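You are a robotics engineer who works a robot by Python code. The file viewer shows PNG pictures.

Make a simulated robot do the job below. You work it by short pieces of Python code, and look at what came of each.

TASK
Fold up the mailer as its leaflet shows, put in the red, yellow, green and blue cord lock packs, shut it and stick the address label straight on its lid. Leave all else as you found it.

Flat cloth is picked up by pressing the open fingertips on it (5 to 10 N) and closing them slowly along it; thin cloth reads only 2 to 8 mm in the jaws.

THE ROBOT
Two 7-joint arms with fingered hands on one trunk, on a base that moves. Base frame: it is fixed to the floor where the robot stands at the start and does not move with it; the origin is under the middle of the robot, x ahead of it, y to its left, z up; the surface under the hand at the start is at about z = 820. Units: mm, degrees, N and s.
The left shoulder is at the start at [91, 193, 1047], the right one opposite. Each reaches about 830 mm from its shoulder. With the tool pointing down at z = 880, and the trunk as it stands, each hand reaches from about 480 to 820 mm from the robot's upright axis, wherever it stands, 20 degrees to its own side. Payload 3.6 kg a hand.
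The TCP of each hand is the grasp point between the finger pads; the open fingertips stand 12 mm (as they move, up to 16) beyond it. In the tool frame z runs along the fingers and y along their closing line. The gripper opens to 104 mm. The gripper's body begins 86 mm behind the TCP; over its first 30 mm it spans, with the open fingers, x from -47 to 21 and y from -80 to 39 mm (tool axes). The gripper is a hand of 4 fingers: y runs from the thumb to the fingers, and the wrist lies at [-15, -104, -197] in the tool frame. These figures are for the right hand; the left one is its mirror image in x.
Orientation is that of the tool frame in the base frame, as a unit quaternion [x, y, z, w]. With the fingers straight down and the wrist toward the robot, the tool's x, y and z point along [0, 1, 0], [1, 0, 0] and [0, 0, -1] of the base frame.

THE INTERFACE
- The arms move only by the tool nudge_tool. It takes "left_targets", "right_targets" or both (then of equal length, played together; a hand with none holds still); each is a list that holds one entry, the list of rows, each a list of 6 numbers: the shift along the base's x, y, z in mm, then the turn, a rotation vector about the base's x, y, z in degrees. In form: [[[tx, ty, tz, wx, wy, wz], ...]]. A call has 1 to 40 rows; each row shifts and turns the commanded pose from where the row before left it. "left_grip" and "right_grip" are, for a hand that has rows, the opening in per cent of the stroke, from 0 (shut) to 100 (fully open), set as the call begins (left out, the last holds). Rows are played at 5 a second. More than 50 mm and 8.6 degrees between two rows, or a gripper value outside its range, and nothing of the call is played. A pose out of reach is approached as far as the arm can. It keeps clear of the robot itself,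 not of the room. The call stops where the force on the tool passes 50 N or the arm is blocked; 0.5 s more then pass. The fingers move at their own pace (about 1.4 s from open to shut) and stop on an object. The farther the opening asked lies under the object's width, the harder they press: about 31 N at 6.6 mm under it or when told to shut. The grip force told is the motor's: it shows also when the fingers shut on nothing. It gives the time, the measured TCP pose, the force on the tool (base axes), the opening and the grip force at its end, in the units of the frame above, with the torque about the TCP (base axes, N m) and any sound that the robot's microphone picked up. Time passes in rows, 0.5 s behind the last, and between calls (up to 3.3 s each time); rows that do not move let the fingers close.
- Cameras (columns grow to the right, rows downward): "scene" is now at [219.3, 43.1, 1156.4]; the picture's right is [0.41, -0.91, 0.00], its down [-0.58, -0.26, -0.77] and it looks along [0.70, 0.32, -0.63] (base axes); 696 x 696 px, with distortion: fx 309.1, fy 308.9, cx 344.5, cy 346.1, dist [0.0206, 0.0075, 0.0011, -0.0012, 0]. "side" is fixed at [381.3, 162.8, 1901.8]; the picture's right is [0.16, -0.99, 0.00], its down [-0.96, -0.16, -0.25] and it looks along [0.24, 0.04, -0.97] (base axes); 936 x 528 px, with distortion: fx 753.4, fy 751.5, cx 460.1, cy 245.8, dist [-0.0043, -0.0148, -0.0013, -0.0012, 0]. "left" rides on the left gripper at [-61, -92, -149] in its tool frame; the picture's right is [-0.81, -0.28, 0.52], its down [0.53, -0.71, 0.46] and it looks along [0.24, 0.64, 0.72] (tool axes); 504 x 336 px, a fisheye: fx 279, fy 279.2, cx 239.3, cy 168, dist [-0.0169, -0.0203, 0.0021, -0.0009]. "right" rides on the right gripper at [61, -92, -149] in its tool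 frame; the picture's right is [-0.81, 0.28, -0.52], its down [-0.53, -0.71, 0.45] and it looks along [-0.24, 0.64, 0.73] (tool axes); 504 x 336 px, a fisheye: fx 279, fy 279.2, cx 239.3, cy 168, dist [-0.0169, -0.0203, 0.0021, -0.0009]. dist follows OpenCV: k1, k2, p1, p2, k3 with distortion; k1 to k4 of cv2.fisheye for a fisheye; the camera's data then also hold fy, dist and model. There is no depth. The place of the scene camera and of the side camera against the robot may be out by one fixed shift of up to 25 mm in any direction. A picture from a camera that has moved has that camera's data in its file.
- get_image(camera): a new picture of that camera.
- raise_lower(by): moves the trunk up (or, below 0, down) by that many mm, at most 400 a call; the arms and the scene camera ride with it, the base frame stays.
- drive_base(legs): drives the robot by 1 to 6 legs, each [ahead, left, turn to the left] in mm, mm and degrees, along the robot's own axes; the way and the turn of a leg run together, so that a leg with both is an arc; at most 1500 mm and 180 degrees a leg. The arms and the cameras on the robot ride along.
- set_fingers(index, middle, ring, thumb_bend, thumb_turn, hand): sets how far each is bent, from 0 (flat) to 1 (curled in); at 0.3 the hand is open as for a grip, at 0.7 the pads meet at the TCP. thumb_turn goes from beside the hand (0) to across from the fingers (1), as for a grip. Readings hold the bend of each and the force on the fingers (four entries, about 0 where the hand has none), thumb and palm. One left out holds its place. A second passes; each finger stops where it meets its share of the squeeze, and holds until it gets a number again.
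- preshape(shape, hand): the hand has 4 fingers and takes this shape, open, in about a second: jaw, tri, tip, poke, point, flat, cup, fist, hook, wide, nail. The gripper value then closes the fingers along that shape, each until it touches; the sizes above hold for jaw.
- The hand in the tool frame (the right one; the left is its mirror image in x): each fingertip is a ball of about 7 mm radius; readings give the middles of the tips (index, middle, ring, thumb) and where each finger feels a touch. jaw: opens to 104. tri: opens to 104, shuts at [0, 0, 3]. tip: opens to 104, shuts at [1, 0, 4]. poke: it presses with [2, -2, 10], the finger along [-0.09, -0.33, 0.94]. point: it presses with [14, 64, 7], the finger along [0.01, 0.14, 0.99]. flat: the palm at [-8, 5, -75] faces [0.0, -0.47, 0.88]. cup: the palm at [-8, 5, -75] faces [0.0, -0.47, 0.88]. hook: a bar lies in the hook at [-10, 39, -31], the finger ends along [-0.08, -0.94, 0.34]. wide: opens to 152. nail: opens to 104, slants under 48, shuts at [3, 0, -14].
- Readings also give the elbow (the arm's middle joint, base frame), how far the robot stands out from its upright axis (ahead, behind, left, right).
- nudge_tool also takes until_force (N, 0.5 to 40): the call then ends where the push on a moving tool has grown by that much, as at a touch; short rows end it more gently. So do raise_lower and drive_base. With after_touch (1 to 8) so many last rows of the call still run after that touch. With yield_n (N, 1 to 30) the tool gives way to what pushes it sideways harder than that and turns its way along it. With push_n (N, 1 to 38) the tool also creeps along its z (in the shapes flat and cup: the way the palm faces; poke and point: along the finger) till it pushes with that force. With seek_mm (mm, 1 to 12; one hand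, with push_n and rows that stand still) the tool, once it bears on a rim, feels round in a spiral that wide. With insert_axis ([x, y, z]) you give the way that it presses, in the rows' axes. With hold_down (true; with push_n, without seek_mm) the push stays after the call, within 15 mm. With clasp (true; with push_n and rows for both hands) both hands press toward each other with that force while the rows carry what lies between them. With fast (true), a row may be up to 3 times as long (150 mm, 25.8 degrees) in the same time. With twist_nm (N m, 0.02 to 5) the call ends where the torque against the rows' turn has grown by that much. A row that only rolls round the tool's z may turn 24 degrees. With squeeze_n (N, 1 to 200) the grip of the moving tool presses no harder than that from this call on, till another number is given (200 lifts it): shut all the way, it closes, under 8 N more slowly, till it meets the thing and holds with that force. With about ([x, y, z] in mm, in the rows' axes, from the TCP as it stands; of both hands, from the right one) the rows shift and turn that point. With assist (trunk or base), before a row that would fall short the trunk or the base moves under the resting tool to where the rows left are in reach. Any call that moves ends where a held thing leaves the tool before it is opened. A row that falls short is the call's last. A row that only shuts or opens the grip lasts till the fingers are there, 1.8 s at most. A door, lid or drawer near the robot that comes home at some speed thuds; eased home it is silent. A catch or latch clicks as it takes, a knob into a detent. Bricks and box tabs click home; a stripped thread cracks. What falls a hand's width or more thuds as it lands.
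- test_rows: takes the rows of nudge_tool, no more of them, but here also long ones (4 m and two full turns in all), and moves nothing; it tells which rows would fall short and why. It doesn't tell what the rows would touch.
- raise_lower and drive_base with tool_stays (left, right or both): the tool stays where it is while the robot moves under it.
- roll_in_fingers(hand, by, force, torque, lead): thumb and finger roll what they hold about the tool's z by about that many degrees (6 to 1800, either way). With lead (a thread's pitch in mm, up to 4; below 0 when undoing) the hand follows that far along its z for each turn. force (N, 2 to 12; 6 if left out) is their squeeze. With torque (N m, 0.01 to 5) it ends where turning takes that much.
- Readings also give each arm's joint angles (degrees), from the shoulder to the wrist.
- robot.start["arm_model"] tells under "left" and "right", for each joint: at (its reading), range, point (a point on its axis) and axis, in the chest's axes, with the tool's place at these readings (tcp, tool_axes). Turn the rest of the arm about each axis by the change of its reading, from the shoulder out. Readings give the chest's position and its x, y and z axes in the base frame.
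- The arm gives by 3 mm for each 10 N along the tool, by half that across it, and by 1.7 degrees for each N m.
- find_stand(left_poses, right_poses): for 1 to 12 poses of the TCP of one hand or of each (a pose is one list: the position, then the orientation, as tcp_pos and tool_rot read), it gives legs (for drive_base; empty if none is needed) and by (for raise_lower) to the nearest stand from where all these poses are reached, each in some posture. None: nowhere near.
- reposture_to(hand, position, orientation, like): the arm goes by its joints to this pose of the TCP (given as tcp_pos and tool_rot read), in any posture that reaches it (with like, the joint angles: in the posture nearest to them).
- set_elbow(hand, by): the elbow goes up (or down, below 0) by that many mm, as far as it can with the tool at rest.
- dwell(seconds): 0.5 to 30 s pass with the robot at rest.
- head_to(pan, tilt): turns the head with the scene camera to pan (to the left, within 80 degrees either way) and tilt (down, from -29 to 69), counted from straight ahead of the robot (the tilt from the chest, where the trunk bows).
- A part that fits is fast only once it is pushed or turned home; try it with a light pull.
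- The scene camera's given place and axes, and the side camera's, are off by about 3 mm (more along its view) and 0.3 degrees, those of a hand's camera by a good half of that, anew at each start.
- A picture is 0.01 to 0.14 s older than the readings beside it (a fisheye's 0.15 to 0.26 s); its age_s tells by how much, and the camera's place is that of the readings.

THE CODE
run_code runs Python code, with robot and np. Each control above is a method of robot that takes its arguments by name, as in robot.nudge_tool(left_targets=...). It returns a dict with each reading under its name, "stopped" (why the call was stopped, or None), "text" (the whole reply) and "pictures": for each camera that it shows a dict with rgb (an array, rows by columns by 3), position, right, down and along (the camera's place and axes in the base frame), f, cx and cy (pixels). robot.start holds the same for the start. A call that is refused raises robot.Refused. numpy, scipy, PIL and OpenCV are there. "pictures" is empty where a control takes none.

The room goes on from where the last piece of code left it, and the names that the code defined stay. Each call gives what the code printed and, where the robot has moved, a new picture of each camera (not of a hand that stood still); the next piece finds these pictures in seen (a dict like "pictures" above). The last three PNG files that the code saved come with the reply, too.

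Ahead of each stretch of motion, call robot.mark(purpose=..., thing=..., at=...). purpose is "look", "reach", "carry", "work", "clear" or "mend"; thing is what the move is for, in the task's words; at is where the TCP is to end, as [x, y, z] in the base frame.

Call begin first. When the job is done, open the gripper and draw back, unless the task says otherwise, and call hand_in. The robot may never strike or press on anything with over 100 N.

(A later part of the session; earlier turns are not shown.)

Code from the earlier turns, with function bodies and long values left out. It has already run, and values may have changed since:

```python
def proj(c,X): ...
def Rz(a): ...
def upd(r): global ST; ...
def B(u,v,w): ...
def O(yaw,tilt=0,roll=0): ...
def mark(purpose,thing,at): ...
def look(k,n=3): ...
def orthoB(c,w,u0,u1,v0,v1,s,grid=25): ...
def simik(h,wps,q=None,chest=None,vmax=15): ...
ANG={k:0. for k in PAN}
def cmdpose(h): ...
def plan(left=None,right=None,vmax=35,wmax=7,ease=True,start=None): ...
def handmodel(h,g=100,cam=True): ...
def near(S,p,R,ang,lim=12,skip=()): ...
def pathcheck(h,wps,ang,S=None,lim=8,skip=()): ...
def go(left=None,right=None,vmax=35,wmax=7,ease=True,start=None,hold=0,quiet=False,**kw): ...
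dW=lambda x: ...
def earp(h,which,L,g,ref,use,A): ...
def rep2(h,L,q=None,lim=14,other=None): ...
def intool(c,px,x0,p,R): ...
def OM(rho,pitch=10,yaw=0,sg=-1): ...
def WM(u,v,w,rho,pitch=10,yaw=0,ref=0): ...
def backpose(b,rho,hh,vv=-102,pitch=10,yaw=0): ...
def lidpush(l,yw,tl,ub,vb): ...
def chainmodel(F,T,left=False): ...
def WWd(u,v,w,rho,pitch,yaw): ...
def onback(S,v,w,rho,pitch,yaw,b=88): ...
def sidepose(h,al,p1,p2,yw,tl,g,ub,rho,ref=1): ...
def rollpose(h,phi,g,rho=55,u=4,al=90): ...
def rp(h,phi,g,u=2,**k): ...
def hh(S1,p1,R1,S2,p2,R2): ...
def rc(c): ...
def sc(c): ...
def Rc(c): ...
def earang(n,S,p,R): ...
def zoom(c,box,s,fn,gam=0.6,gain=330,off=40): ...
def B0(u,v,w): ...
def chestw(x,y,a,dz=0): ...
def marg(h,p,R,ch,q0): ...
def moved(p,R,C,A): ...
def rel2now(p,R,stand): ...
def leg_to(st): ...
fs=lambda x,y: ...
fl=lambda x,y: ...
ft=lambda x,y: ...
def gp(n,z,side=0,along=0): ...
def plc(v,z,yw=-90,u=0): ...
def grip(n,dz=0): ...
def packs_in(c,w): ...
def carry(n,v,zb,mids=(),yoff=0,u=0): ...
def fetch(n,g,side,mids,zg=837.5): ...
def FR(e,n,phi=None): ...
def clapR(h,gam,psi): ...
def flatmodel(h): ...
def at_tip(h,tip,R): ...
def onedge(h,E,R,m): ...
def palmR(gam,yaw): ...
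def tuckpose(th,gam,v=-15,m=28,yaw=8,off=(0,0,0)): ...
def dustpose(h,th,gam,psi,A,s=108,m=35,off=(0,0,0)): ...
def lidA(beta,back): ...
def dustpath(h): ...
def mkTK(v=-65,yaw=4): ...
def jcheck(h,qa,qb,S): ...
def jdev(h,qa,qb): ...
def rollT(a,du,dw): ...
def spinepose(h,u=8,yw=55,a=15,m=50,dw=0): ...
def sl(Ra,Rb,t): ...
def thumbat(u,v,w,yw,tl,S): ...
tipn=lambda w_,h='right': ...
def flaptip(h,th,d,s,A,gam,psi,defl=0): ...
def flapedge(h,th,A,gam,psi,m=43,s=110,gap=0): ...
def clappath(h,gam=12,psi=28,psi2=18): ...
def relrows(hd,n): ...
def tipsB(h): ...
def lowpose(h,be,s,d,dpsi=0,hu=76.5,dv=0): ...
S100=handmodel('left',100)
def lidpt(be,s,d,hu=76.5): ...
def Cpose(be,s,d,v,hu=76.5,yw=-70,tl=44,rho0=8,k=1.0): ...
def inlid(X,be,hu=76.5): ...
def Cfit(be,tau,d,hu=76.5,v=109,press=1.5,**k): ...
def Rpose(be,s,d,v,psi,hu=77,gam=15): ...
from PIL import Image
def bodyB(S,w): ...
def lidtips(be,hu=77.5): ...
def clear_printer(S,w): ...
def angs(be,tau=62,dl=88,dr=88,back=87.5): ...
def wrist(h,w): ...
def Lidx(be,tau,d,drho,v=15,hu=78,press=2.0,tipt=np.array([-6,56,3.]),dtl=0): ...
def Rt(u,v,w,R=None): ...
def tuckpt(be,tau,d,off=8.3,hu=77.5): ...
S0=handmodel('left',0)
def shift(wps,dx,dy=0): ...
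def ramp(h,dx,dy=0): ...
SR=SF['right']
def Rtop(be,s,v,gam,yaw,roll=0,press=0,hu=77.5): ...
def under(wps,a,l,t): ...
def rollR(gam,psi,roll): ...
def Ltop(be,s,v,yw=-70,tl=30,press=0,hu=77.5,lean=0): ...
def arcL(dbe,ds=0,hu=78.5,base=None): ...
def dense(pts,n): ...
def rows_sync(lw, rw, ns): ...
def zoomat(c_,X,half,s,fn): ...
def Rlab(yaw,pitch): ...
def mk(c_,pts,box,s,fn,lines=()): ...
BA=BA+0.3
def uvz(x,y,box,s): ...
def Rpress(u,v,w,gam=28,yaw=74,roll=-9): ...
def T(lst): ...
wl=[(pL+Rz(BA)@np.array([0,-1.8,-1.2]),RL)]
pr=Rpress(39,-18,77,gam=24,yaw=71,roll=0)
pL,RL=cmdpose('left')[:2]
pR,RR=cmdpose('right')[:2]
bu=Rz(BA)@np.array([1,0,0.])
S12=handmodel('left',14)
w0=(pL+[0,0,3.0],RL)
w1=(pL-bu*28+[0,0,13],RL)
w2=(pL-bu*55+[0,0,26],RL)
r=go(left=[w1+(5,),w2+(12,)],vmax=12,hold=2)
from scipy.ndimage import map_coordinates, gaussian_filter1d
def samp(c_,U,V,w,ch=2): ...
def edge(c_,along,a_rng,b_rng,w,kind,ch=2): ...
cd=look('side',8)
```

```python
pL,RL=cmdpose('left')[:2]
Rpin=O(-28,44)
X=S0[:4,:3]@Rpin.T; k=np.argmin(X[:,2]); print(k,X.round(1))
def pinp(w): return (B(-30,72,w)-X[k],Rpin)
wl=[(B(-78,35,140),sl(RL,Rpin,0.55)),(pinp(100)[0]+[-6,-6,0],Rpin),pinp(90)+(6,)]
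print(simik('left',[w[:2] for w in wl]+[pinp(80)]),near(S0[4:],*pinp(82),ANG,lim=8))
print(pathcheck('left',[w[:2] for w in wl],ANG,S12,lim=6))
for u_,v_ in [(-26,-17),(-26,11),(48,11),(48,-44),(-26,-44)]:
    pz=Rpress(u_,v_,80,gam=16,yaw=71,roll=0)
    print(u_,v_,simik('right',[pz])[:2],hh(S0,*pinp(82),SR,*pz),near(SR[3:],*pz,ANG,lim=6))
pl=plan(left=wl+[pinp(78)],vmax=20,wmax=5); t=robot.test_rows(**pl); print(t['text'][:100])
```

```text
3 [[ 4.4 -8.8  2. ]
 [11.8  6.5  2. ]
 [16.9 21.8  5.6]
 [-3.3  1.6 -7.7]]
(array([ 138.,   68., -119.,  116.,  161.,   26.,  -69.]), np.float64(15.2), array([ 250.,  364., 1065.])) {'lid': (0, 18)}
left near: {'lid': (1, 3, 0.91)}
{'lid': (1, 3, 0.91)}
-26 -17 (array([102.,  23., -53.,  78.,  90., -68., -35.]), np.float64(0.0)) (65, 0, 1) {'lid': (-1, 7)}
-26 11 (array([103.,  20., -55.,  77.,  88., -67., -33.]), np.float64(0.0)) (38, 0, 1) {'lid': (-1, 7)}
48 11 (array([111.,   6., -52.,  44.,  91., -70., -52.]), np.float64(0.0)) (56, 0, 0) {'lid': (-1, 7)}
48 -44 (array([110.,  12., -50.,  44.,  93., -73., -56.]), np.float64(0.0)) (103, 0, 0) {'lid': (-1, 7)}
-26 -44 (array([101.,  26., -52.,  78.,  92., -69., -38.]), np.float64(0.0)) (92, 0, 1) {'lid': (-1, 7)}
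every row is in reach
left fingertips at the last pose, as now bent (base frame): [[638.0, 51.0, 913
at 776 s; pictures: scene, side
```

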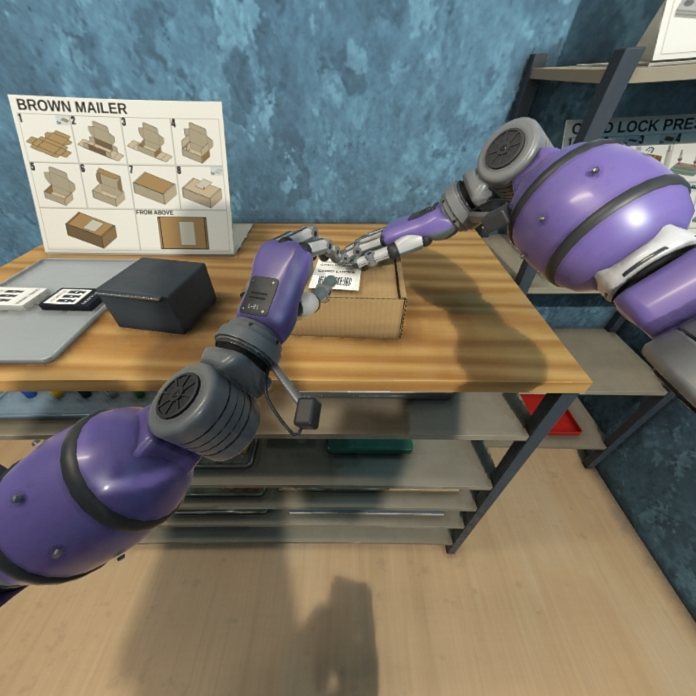

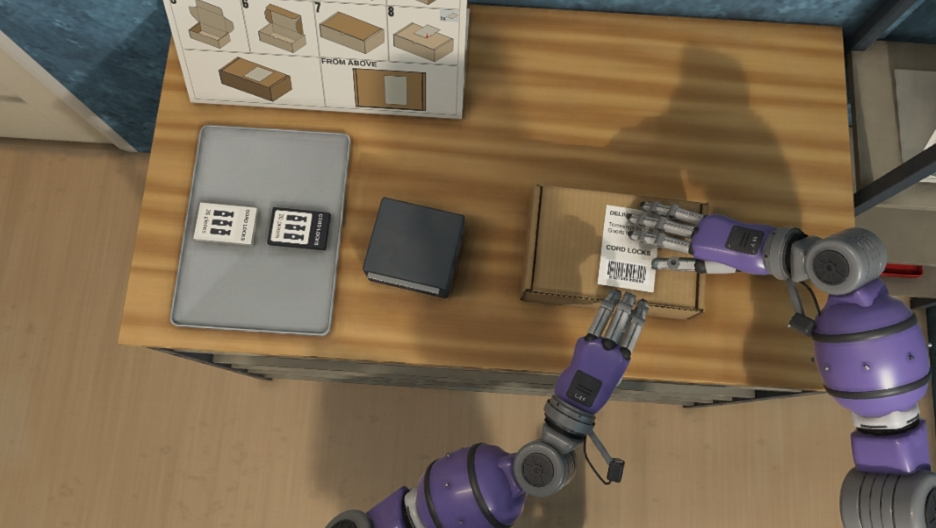

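```python
pL,RL=cmdpose('left')[:2]
wl=[(np.array([545,40,975.]),RL),(np.array([518,185,985.]),Rz(6)@RL)]
print(simik('left',wl),pathcheck('left',wl,ANG,S100,lim=10),clear_printer(S100,wl[-1]))
pl=plan(left=wl,vmax=26); t=robot.test_rows(**pl); print(t['text'][:60])
if 'every row' in t['text']:
    mark('clear','mailer',wl[-1][0])
    r=go(left=wl,vmax=26,left_grip=60,quiet=True)
    print(r['stopped'],r['left_joint angles'])
    a=Rpress(39,-18,75,gam=17,yaw=71,roll=0); b=Rpress(-25,-19,73,gam=17,yaw=71,roll=0)
    mark('work','address label (rub it down)',b[0])
    r=go(right=[a],vmax=3,wmax=2.5,hold=2,quiet=True)
    print(r['right_finger forces'],r['right_mean force'])
    r=go(right=[b],vmax=6,hold=2)
cd=look('side',3)
Image.fromarray(orthoB(cd,77,-100,100,-145,145,4,1000).astype(np.uint8)).save('z1.png')
```

```text
left near: {}
(array([ 51., 103., -47., 136., 117.,  60., -29.]), np.float64(0.0), array([ 118.,  402., 1103.])) {} (np.float64(69.0), np.float64(62.0))
every row is in reach
left fingertips at the last pose, as n
None [4.6, 56.5, 26.0, 135.9, 139.0, 18.9, -73.8]
[0.4, 6.2, 0.7, 0.1, 0.0, 0.0] [1.96, 0.43, 7.11]
t 784.6 stopped: None
right tcp [ 597.4 -119.7  856.2] box [ -66.1 -111.6   36.2] F [3.6 0.1 8.9] w 0.0 flat ff [0.1, 7.9, 0.8, 0.0, 0.0, 0.0]
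   tips(box) [[-47.3, -23.4, 81.6], [-23.1, -20.4, 79.1], [-4.5, -37.0, 83.1], [-89.1, -55.8, 94.4]] q [102.0, 24.0, -53.0, 78.0, 89.0, -68.0, -36.0] elb [ 333. -413.  942.]
  > left_mean force: [-0.06, 0.26, 0.02]
  > right_mean force: [3.02, 0.49, 9.0]
  > right_touch: [-, [-10.2, 106.5, -17.3], [-32.7, 96.7, -19.5], -]
  > right joints allow a turn about the tool's z of: [190.0, -50.0]
at 785 s; pictures: scene, right, left, side, z1.png
```

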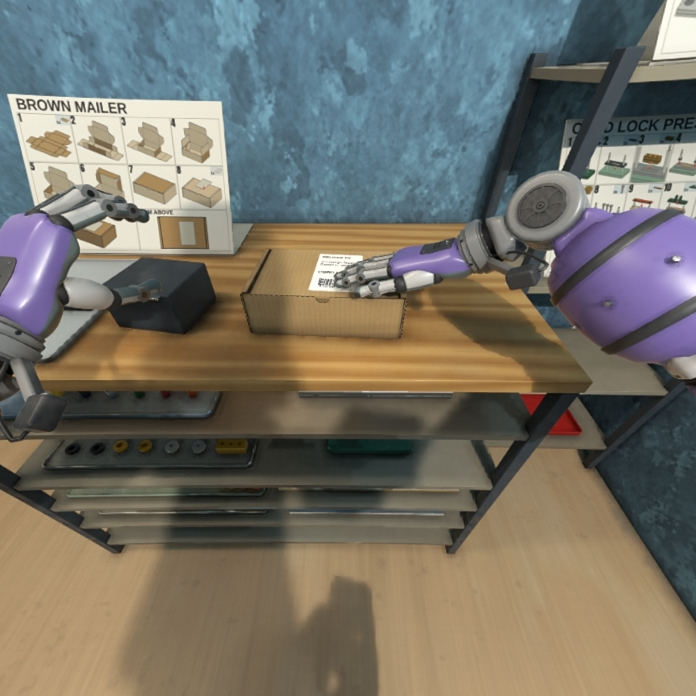

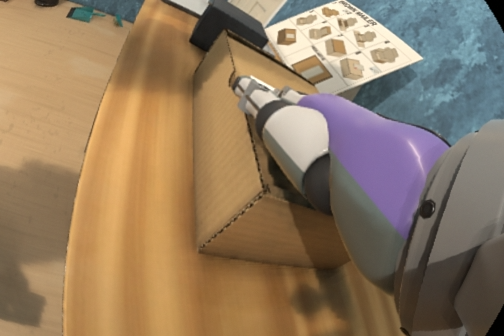

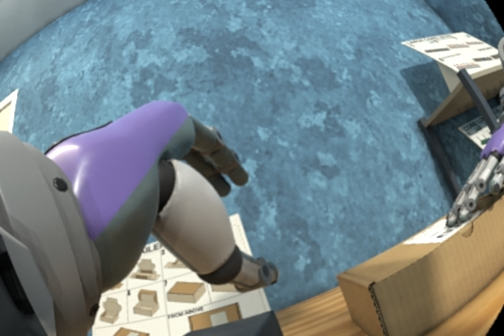

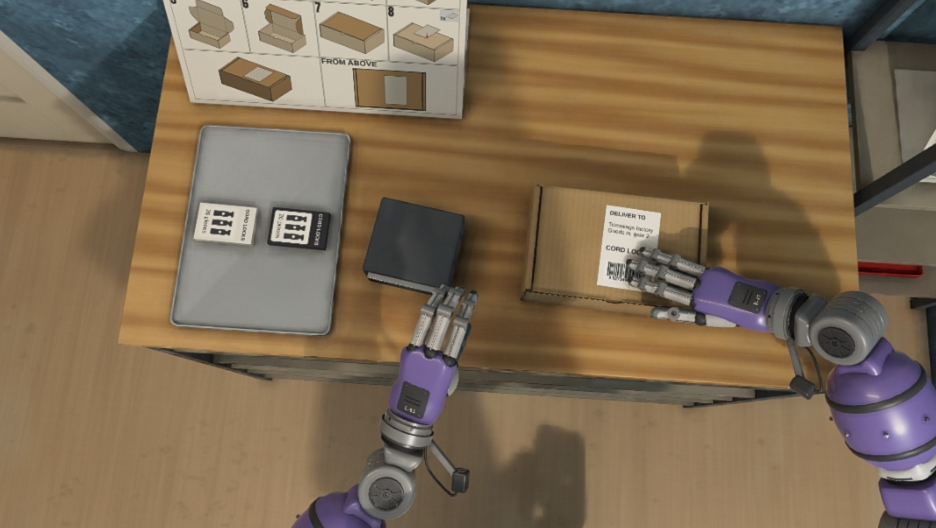

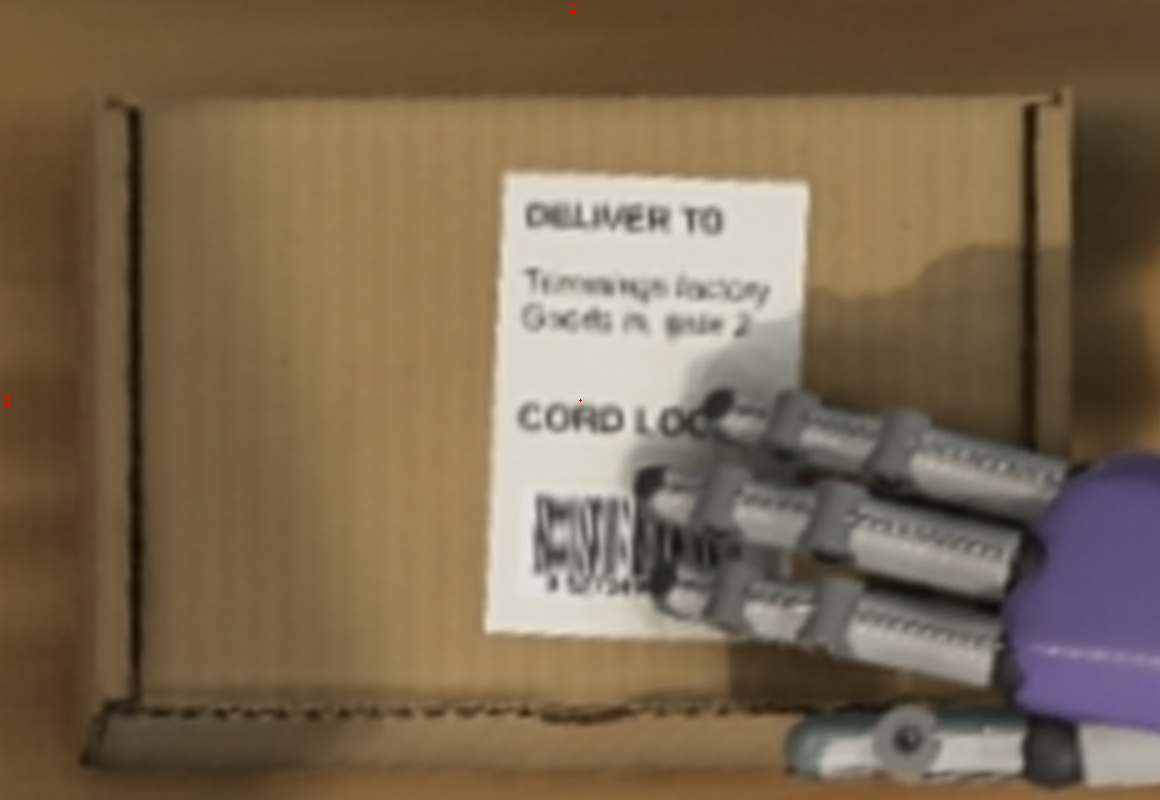

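```python
def Rrub(u,v,dw=-6.3): return Rpress(u,v,83-(41-u)*0.06+dw,gam=20,yaw=71,roll=6)
X,_=bodyB(SR,Rrub(-47,-19,0)); print(X[:4].round(1))
W=[Rrub(-48,-18),Rrub(-47,12),Rrub(47,8.5),Rrub(46,-47),Rrub(-49,-43)]
print(simik('right',W)[:2],[near(SR[4:],*w,ANG,lim=0,skip=('lid',)) for w in W])
pl=plan(right=W,vmax=8,wmax=3); print(np.shape(pl['right_targets'])); t=robot.test_rows(**pl) if np.shape(pl['right_targets'])[1]<=40 else None
print(t['text'][:60] if t else None)
```

```text
[[ -71.8  -20.7   83.8]
 [ -47.   -19.    77.7]
 [ -29.5  -36.1   79.4]
 [-111.7  -50.6  103.2]]
(array([102.,  28., -54.,  83.,  92., -72., -28.]), np.float64(0.0)) [{'front': (-3, 0), 'tuck': (-1, 0)}, {'front': (-3, 0), 'tuck': (-1, 0)}, {}, {}, {'front': (-3, 0)}]
(1, 46, 6)
None
at 785 s; pictures: none, as the robot has not moved
```

```python
def Rrub(u,v,dw=-6.0): return Rpress(u,v,83-(41-u)*0.06+dw,gam=22,yaw=71,roll=9)
W=[Rrub(-47,-18),Rrub(-46,12),Rrub(47,8.5),Rrub(46,-47),Rrub(-48,-43)]
print([near(SR[:4],*w,ANG,lim=2,skip=('lid',)) for w in W])
pl=plan(right=W,vmax=10,wmax=3); print(np.shape(pl['right_targets'])); t=robot.test_rows(**pl); print(t['text'][:60])
if 'every row' in t['text']:
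    mark('work','address label (rub it down)',W[-1][0])
    r=go(right=W,vmax=10,wmax=3,hold=1)
cd=look('side',3)
Image.fromarray(orthoB(cd,77,-100,100,-145,145,4,1000).astype(np.uint8)).save('z1.png')
```

```text
[{'front': (-3, 0), 'tuck': (-4, 0)}, {'front': (-2, 0), 'tuck': (-4, 0)}, {}, {}, {'front': (-4, 0), 'tuck': (-4, 0)}]
(1, 37, 6)
every row is in reach
right fingertips at the last pose, as 
t 792.6 stopped: None
right tcp [ 563.4 -141.3  867.8] box [-100.9 -131.8   47.8] F [ 4.4  0.1 11.6] w 0.0 flat ff [0.0, 7.9, 3.5, 0.0, 0.0, 0.1]
   tips(box) [[-71.3, -43.6, 87.1], [-47.2, -43.4, 79.2], [-30.0, -59.3, 80.4], [-112.0, -73.7, 107.3]] q [102.0, 27.0, -53.0, 82.0, 92.0, -74.0, -25.0] elb [ 328. -431.  952.]
  > right_touch: [-, [-12.5, 106.0, -14.5], [-34.2, 97.0, -18.7], -]
  > right joints allow a turn about the tool's z of: [190.0, -60.0]
at 793 s; pictures: scene, right, side, z1.png
```

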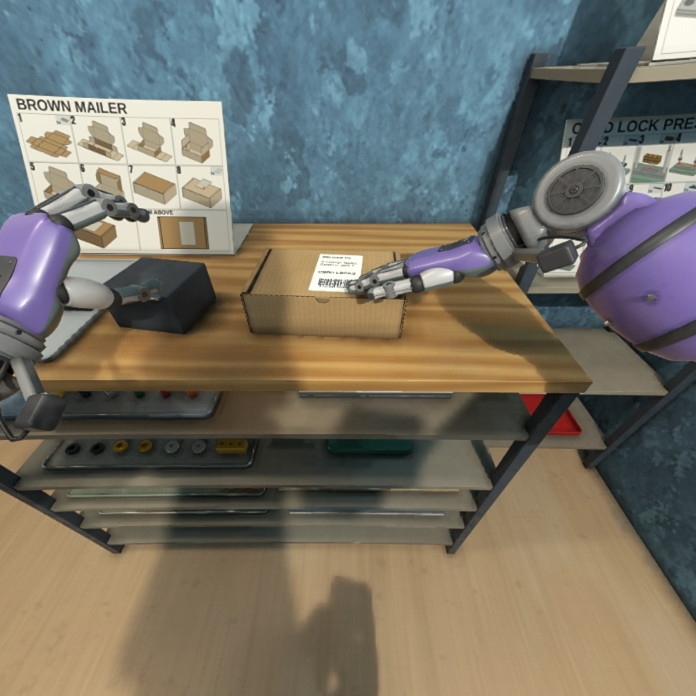

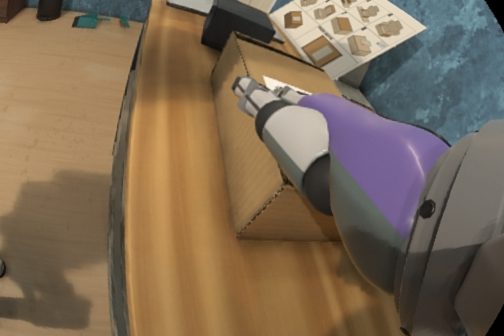

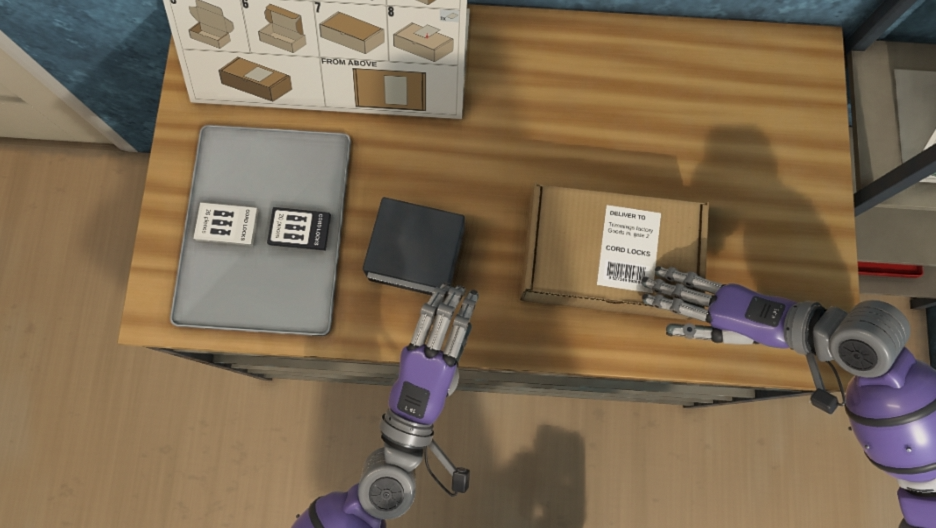

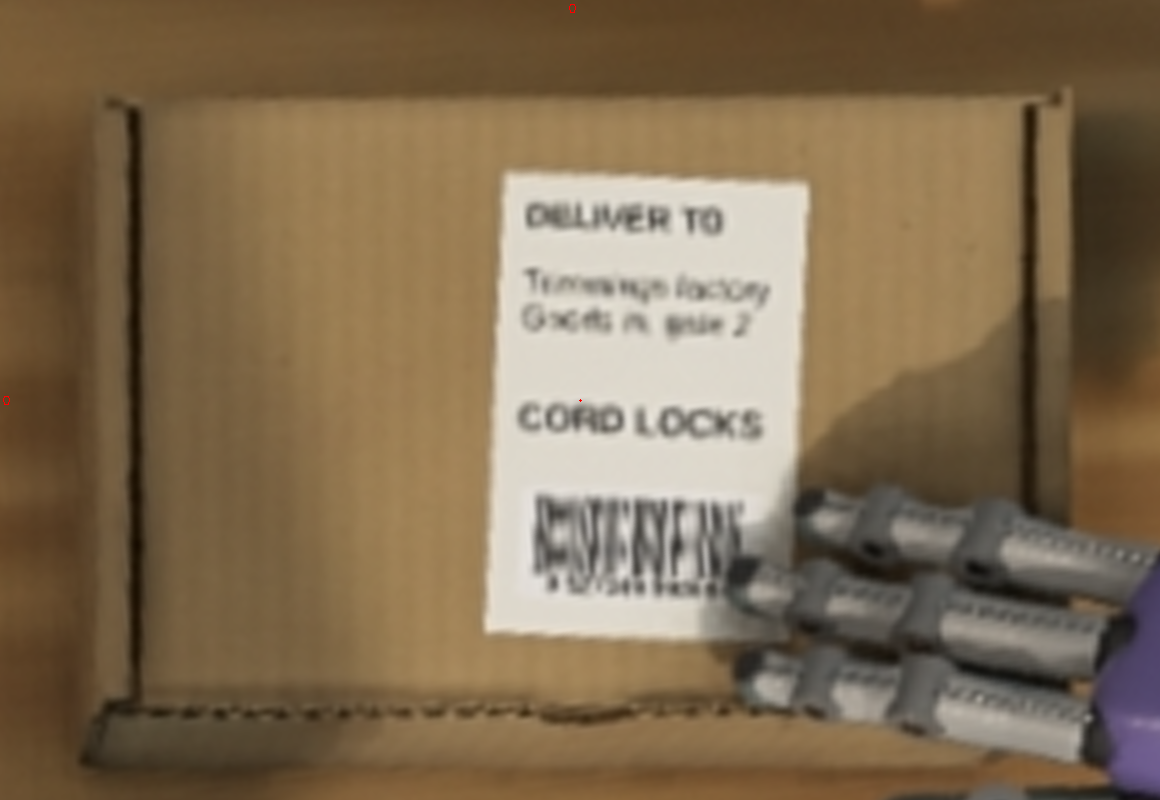

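```python
pR,RR=cmdpose('right')[:2]
wr=[(pR+[0,0,32],RR,10),(pR+[-5,-70,75],RR),(pR+[-5,-140,100],RR)]
print(simik('right',[w[:2] for w in wr]))
pl=plan(right=wr,vmax=26); t=robot.test_rows(**pl); print(t['text'][:60])
if 'every row' in t['text']:
    mark('clear','mailer',wr[-1][0])
    r=go(right=wr,vmax=26,hold=2)
cd=look('side',6); cs=look('scene',6)
Image.fromarray(orthoB(cd,77,-100,100,-145,145,4,1000).astype(np.uint8)).save('z1.png')
zoom(cs,(220,230,420,360),6,'z2.png')
zoom(look('left',4),(330,170,504,336),6,'z3.png')
```

```text
(array([116.,  41., -54.,  75., 108., -88., -35.]), np.float64(0.0), array([ 303., -495., 1024.]))
every row is in reach
right fingertips at the last pose, as 
t 795.5 stopped: None
right tcp [ 554.  -282.   959.5] box [-116.1 -272.   139.5] F [ 0.4 -0.1  0.3] w 0.0 flat ff [0.0, 0.1, 0.1, 0.1, 0.1, 0.0]
   tips(box) [[-86.7, -182.3, 175.4], [-62.8, -181.9, 166.8], [-45.9, -197.7, 167.6], [-126.4, -212.3, 197.5]] q [112.0, 39.0, -46.0, 75.0, 103.0, -92.0, -34.0] elb [ 305. -485. 1008.]
  > left_mean force: [-0.17, 0.06, -0.02]
  > right_mean force: [0.37, 0.39, -0.21]
  > right joints allow a turn about the tool's z of: [190.0, -40.0]
at 796 s; pictures: scene, right, side, z1.png, z2.png, z3.png
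```

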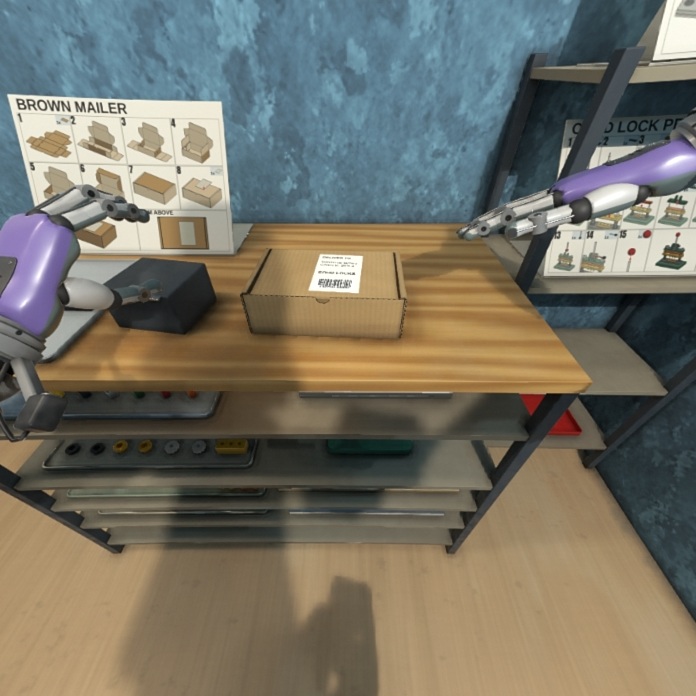

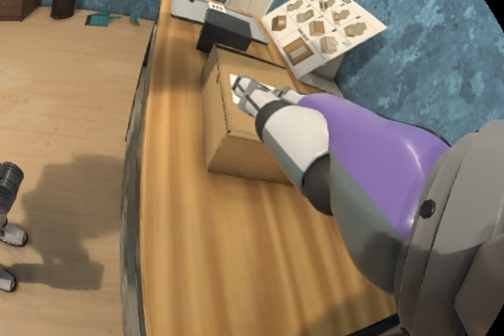

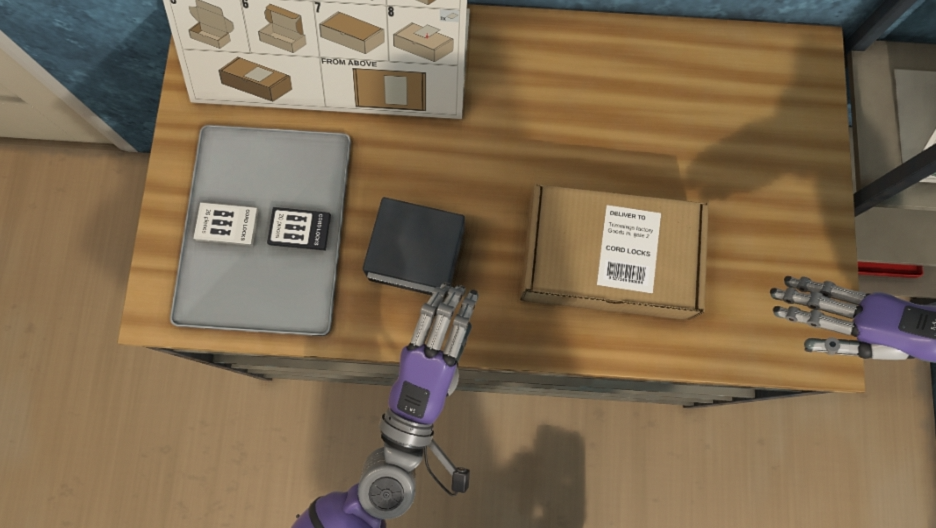

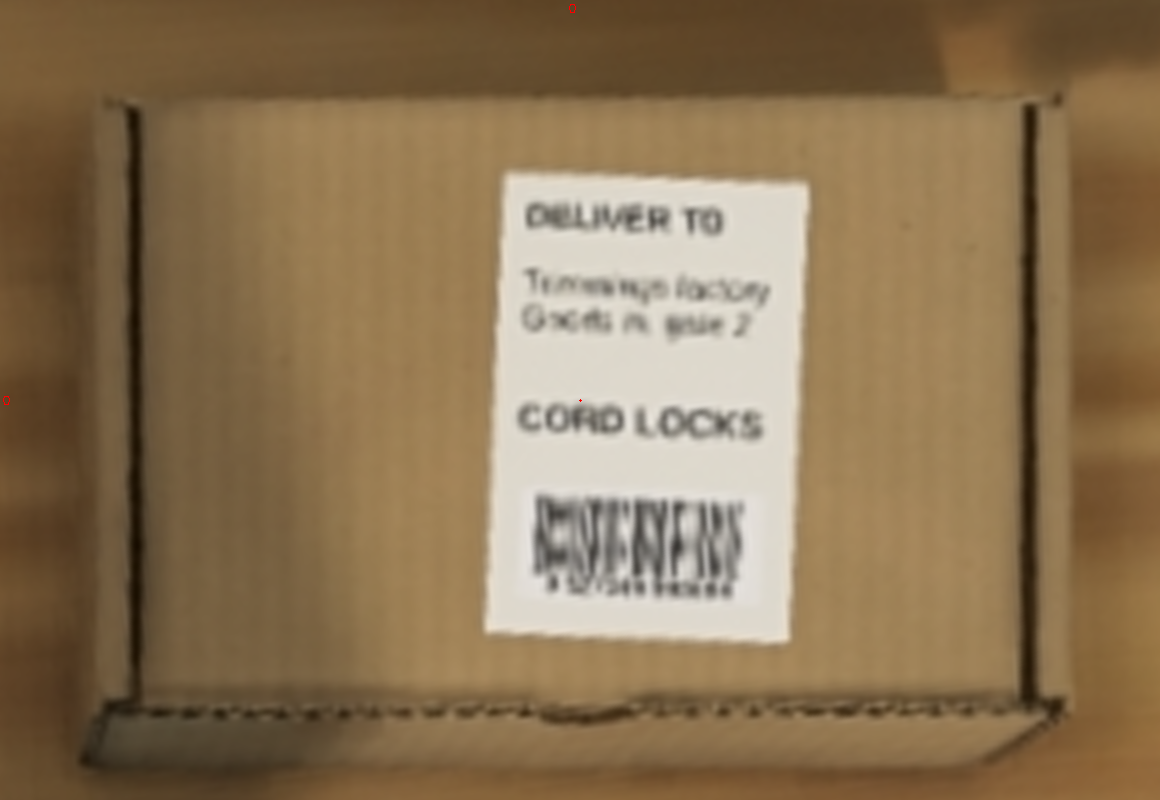

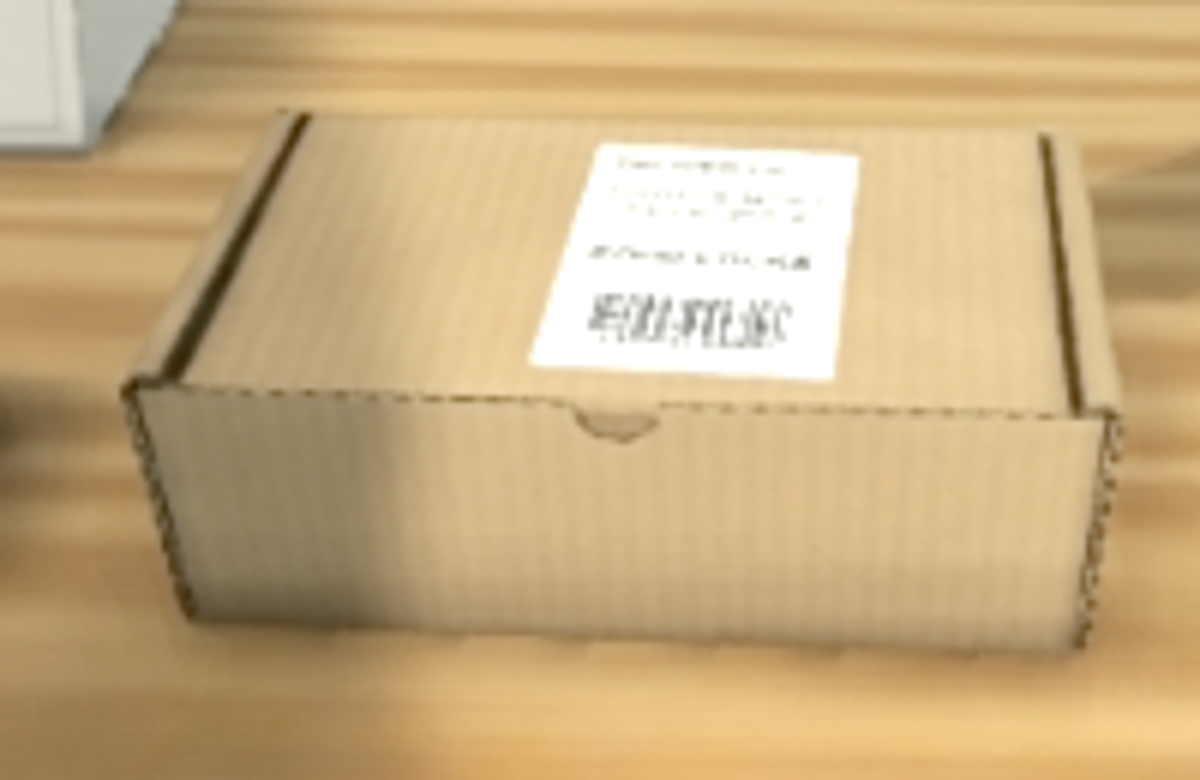

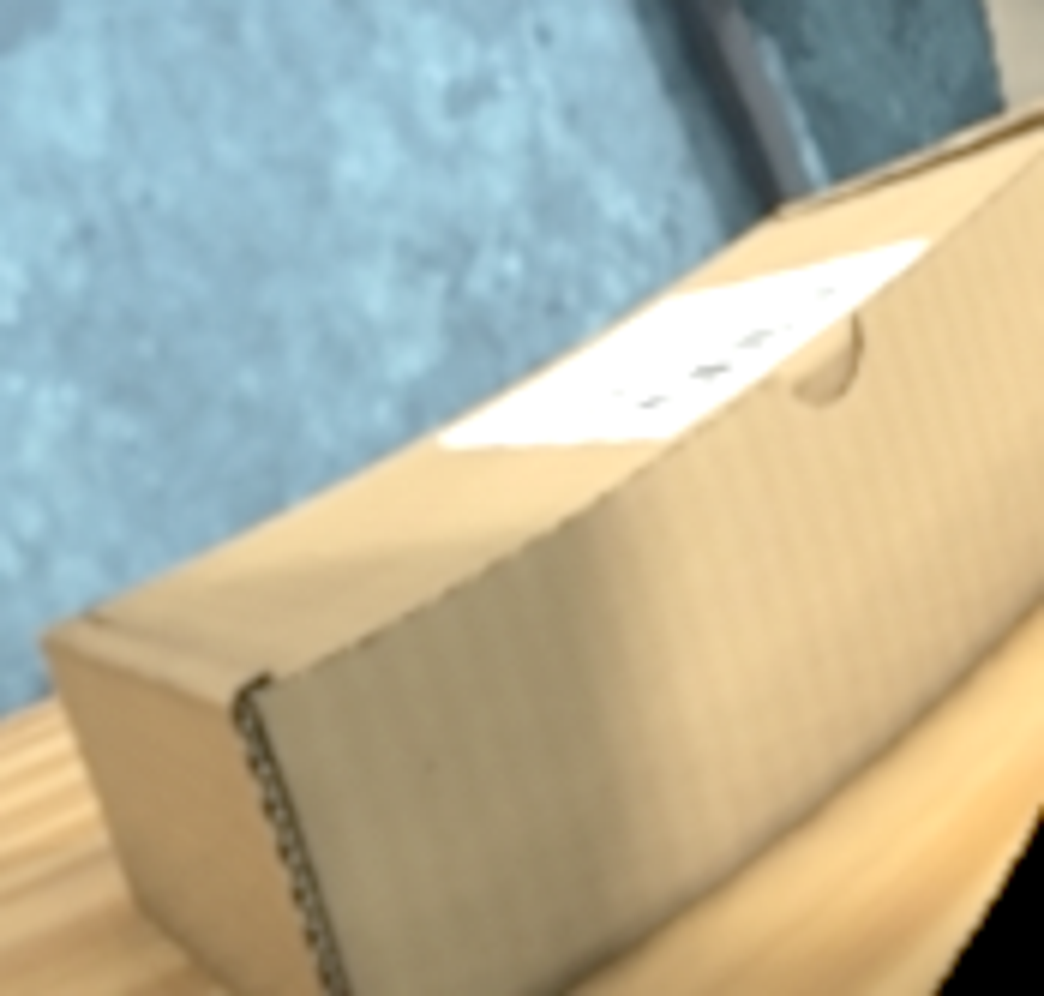

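```python
r=robot.dwell(seconds=4); upd(r)
cd=look('side',6); cs2=look('scene',6)
print('lid change (grey levels, max/mean)',np.abs(cs2['rgb'][245:340,240:410].astype(float)-cs['rgb'][245:340,240:410]).mean())
print('left gap',edge(cd,'u',np.arange(-60,65,5),(106,118),77,'dark',0),'right gap',edge(cd,'u',np.arange(-60,65,5),(-118,-106),77,'dark',0))
print('label left',edge(cd,'u',np.arange(-52,53,3),(14,28),75,-1),'right',edge(cd,'u',np.arange(-52,53,3),(-63,-48),75,1))
print('label near',edge(cd,'v',np.arange(-48,19,3),(-65,-52),73,1),'far',edge(cd,'v',np.arange(-50,16,3),(50,62),76,-1))
s0=robot.start['pictures']['side']['rgb']
Image.fromarray(np.vstack([s0,cd['rgb'].astype(np.uint8)])).save('z1.png')
print(r['left_gripper_width'],r['left_finger forces'],r['right_finger forces'])
```

```text
lid change (grey levels, max/mean) 0.4667905056759546
left gap (0.15, 111.2, 0.08) right gap (-0.22, -112.2, 0.09)
label left (-2.37, 21.3, 0.18) right (-2.42, -55.1, 0.18)
label near (-2.0, -58.5, 0.16) far (-2.34, 56.0, 0.16)
61.5 [0.1, 0.0, 0.0, 0.0, 0.0, 0.0] [0.0, 0.0, 0.0, 0.0, 0.0, 0.0]
at 800 s; pictures: scene, side, z1.png
```

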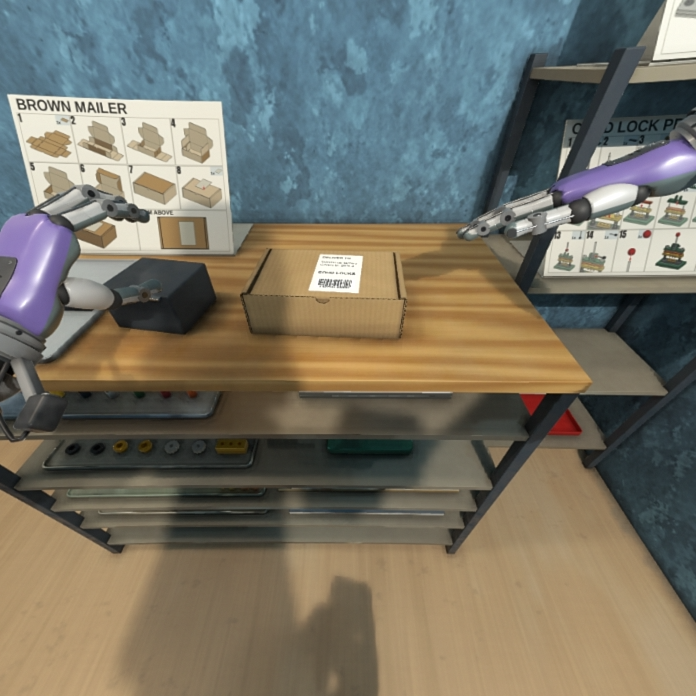

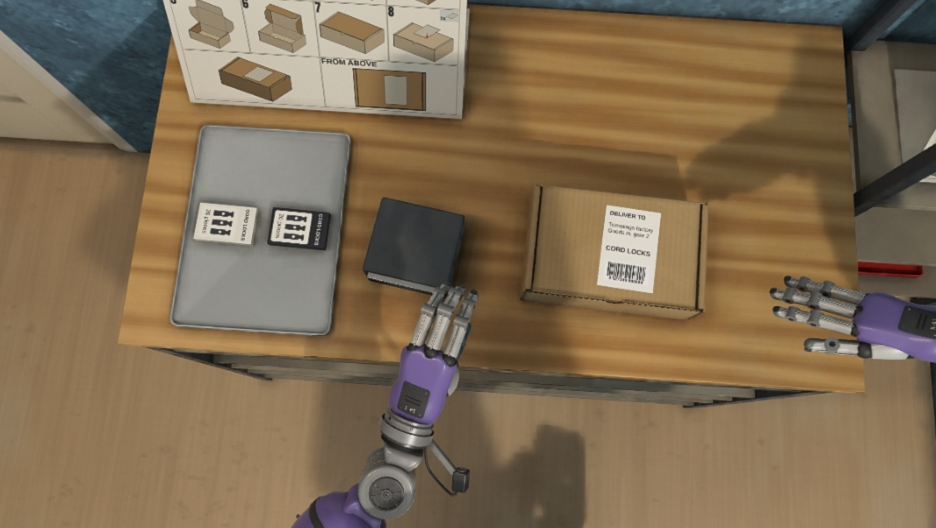

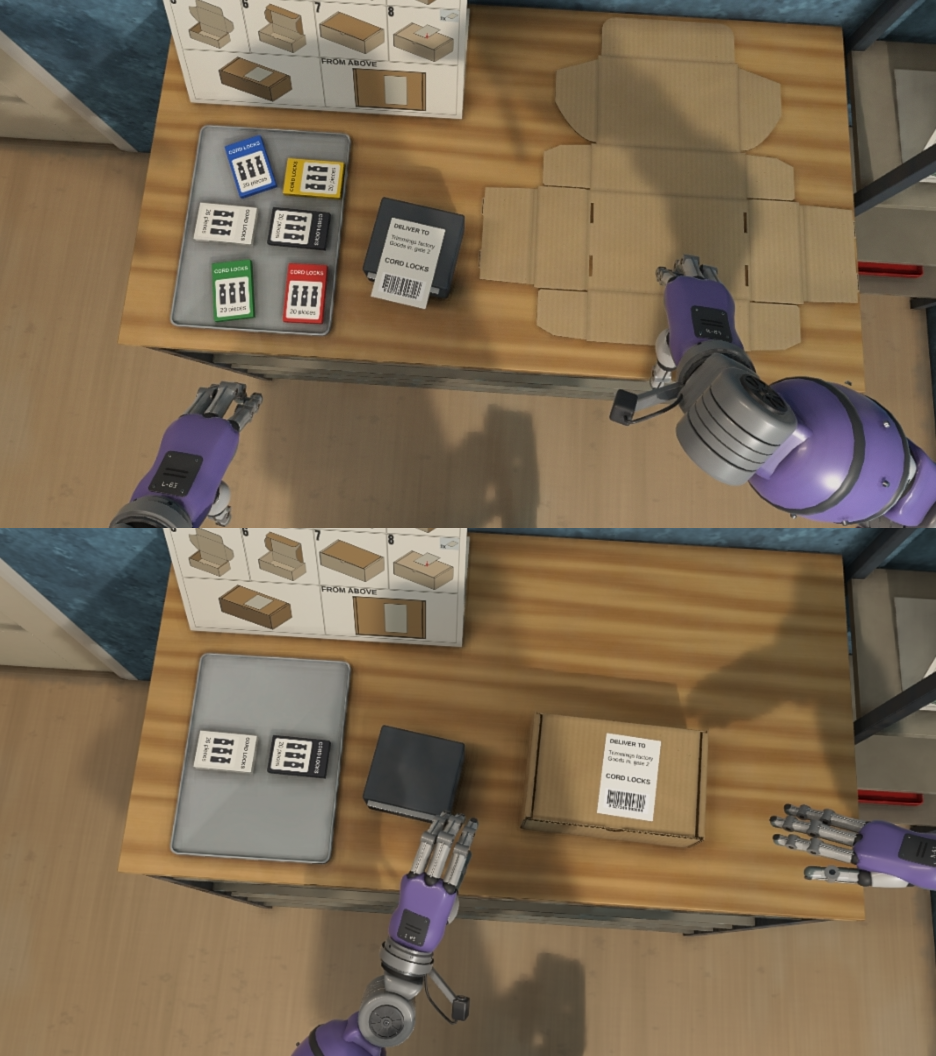

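Request:
hand_in()

```text
Handed in.
```

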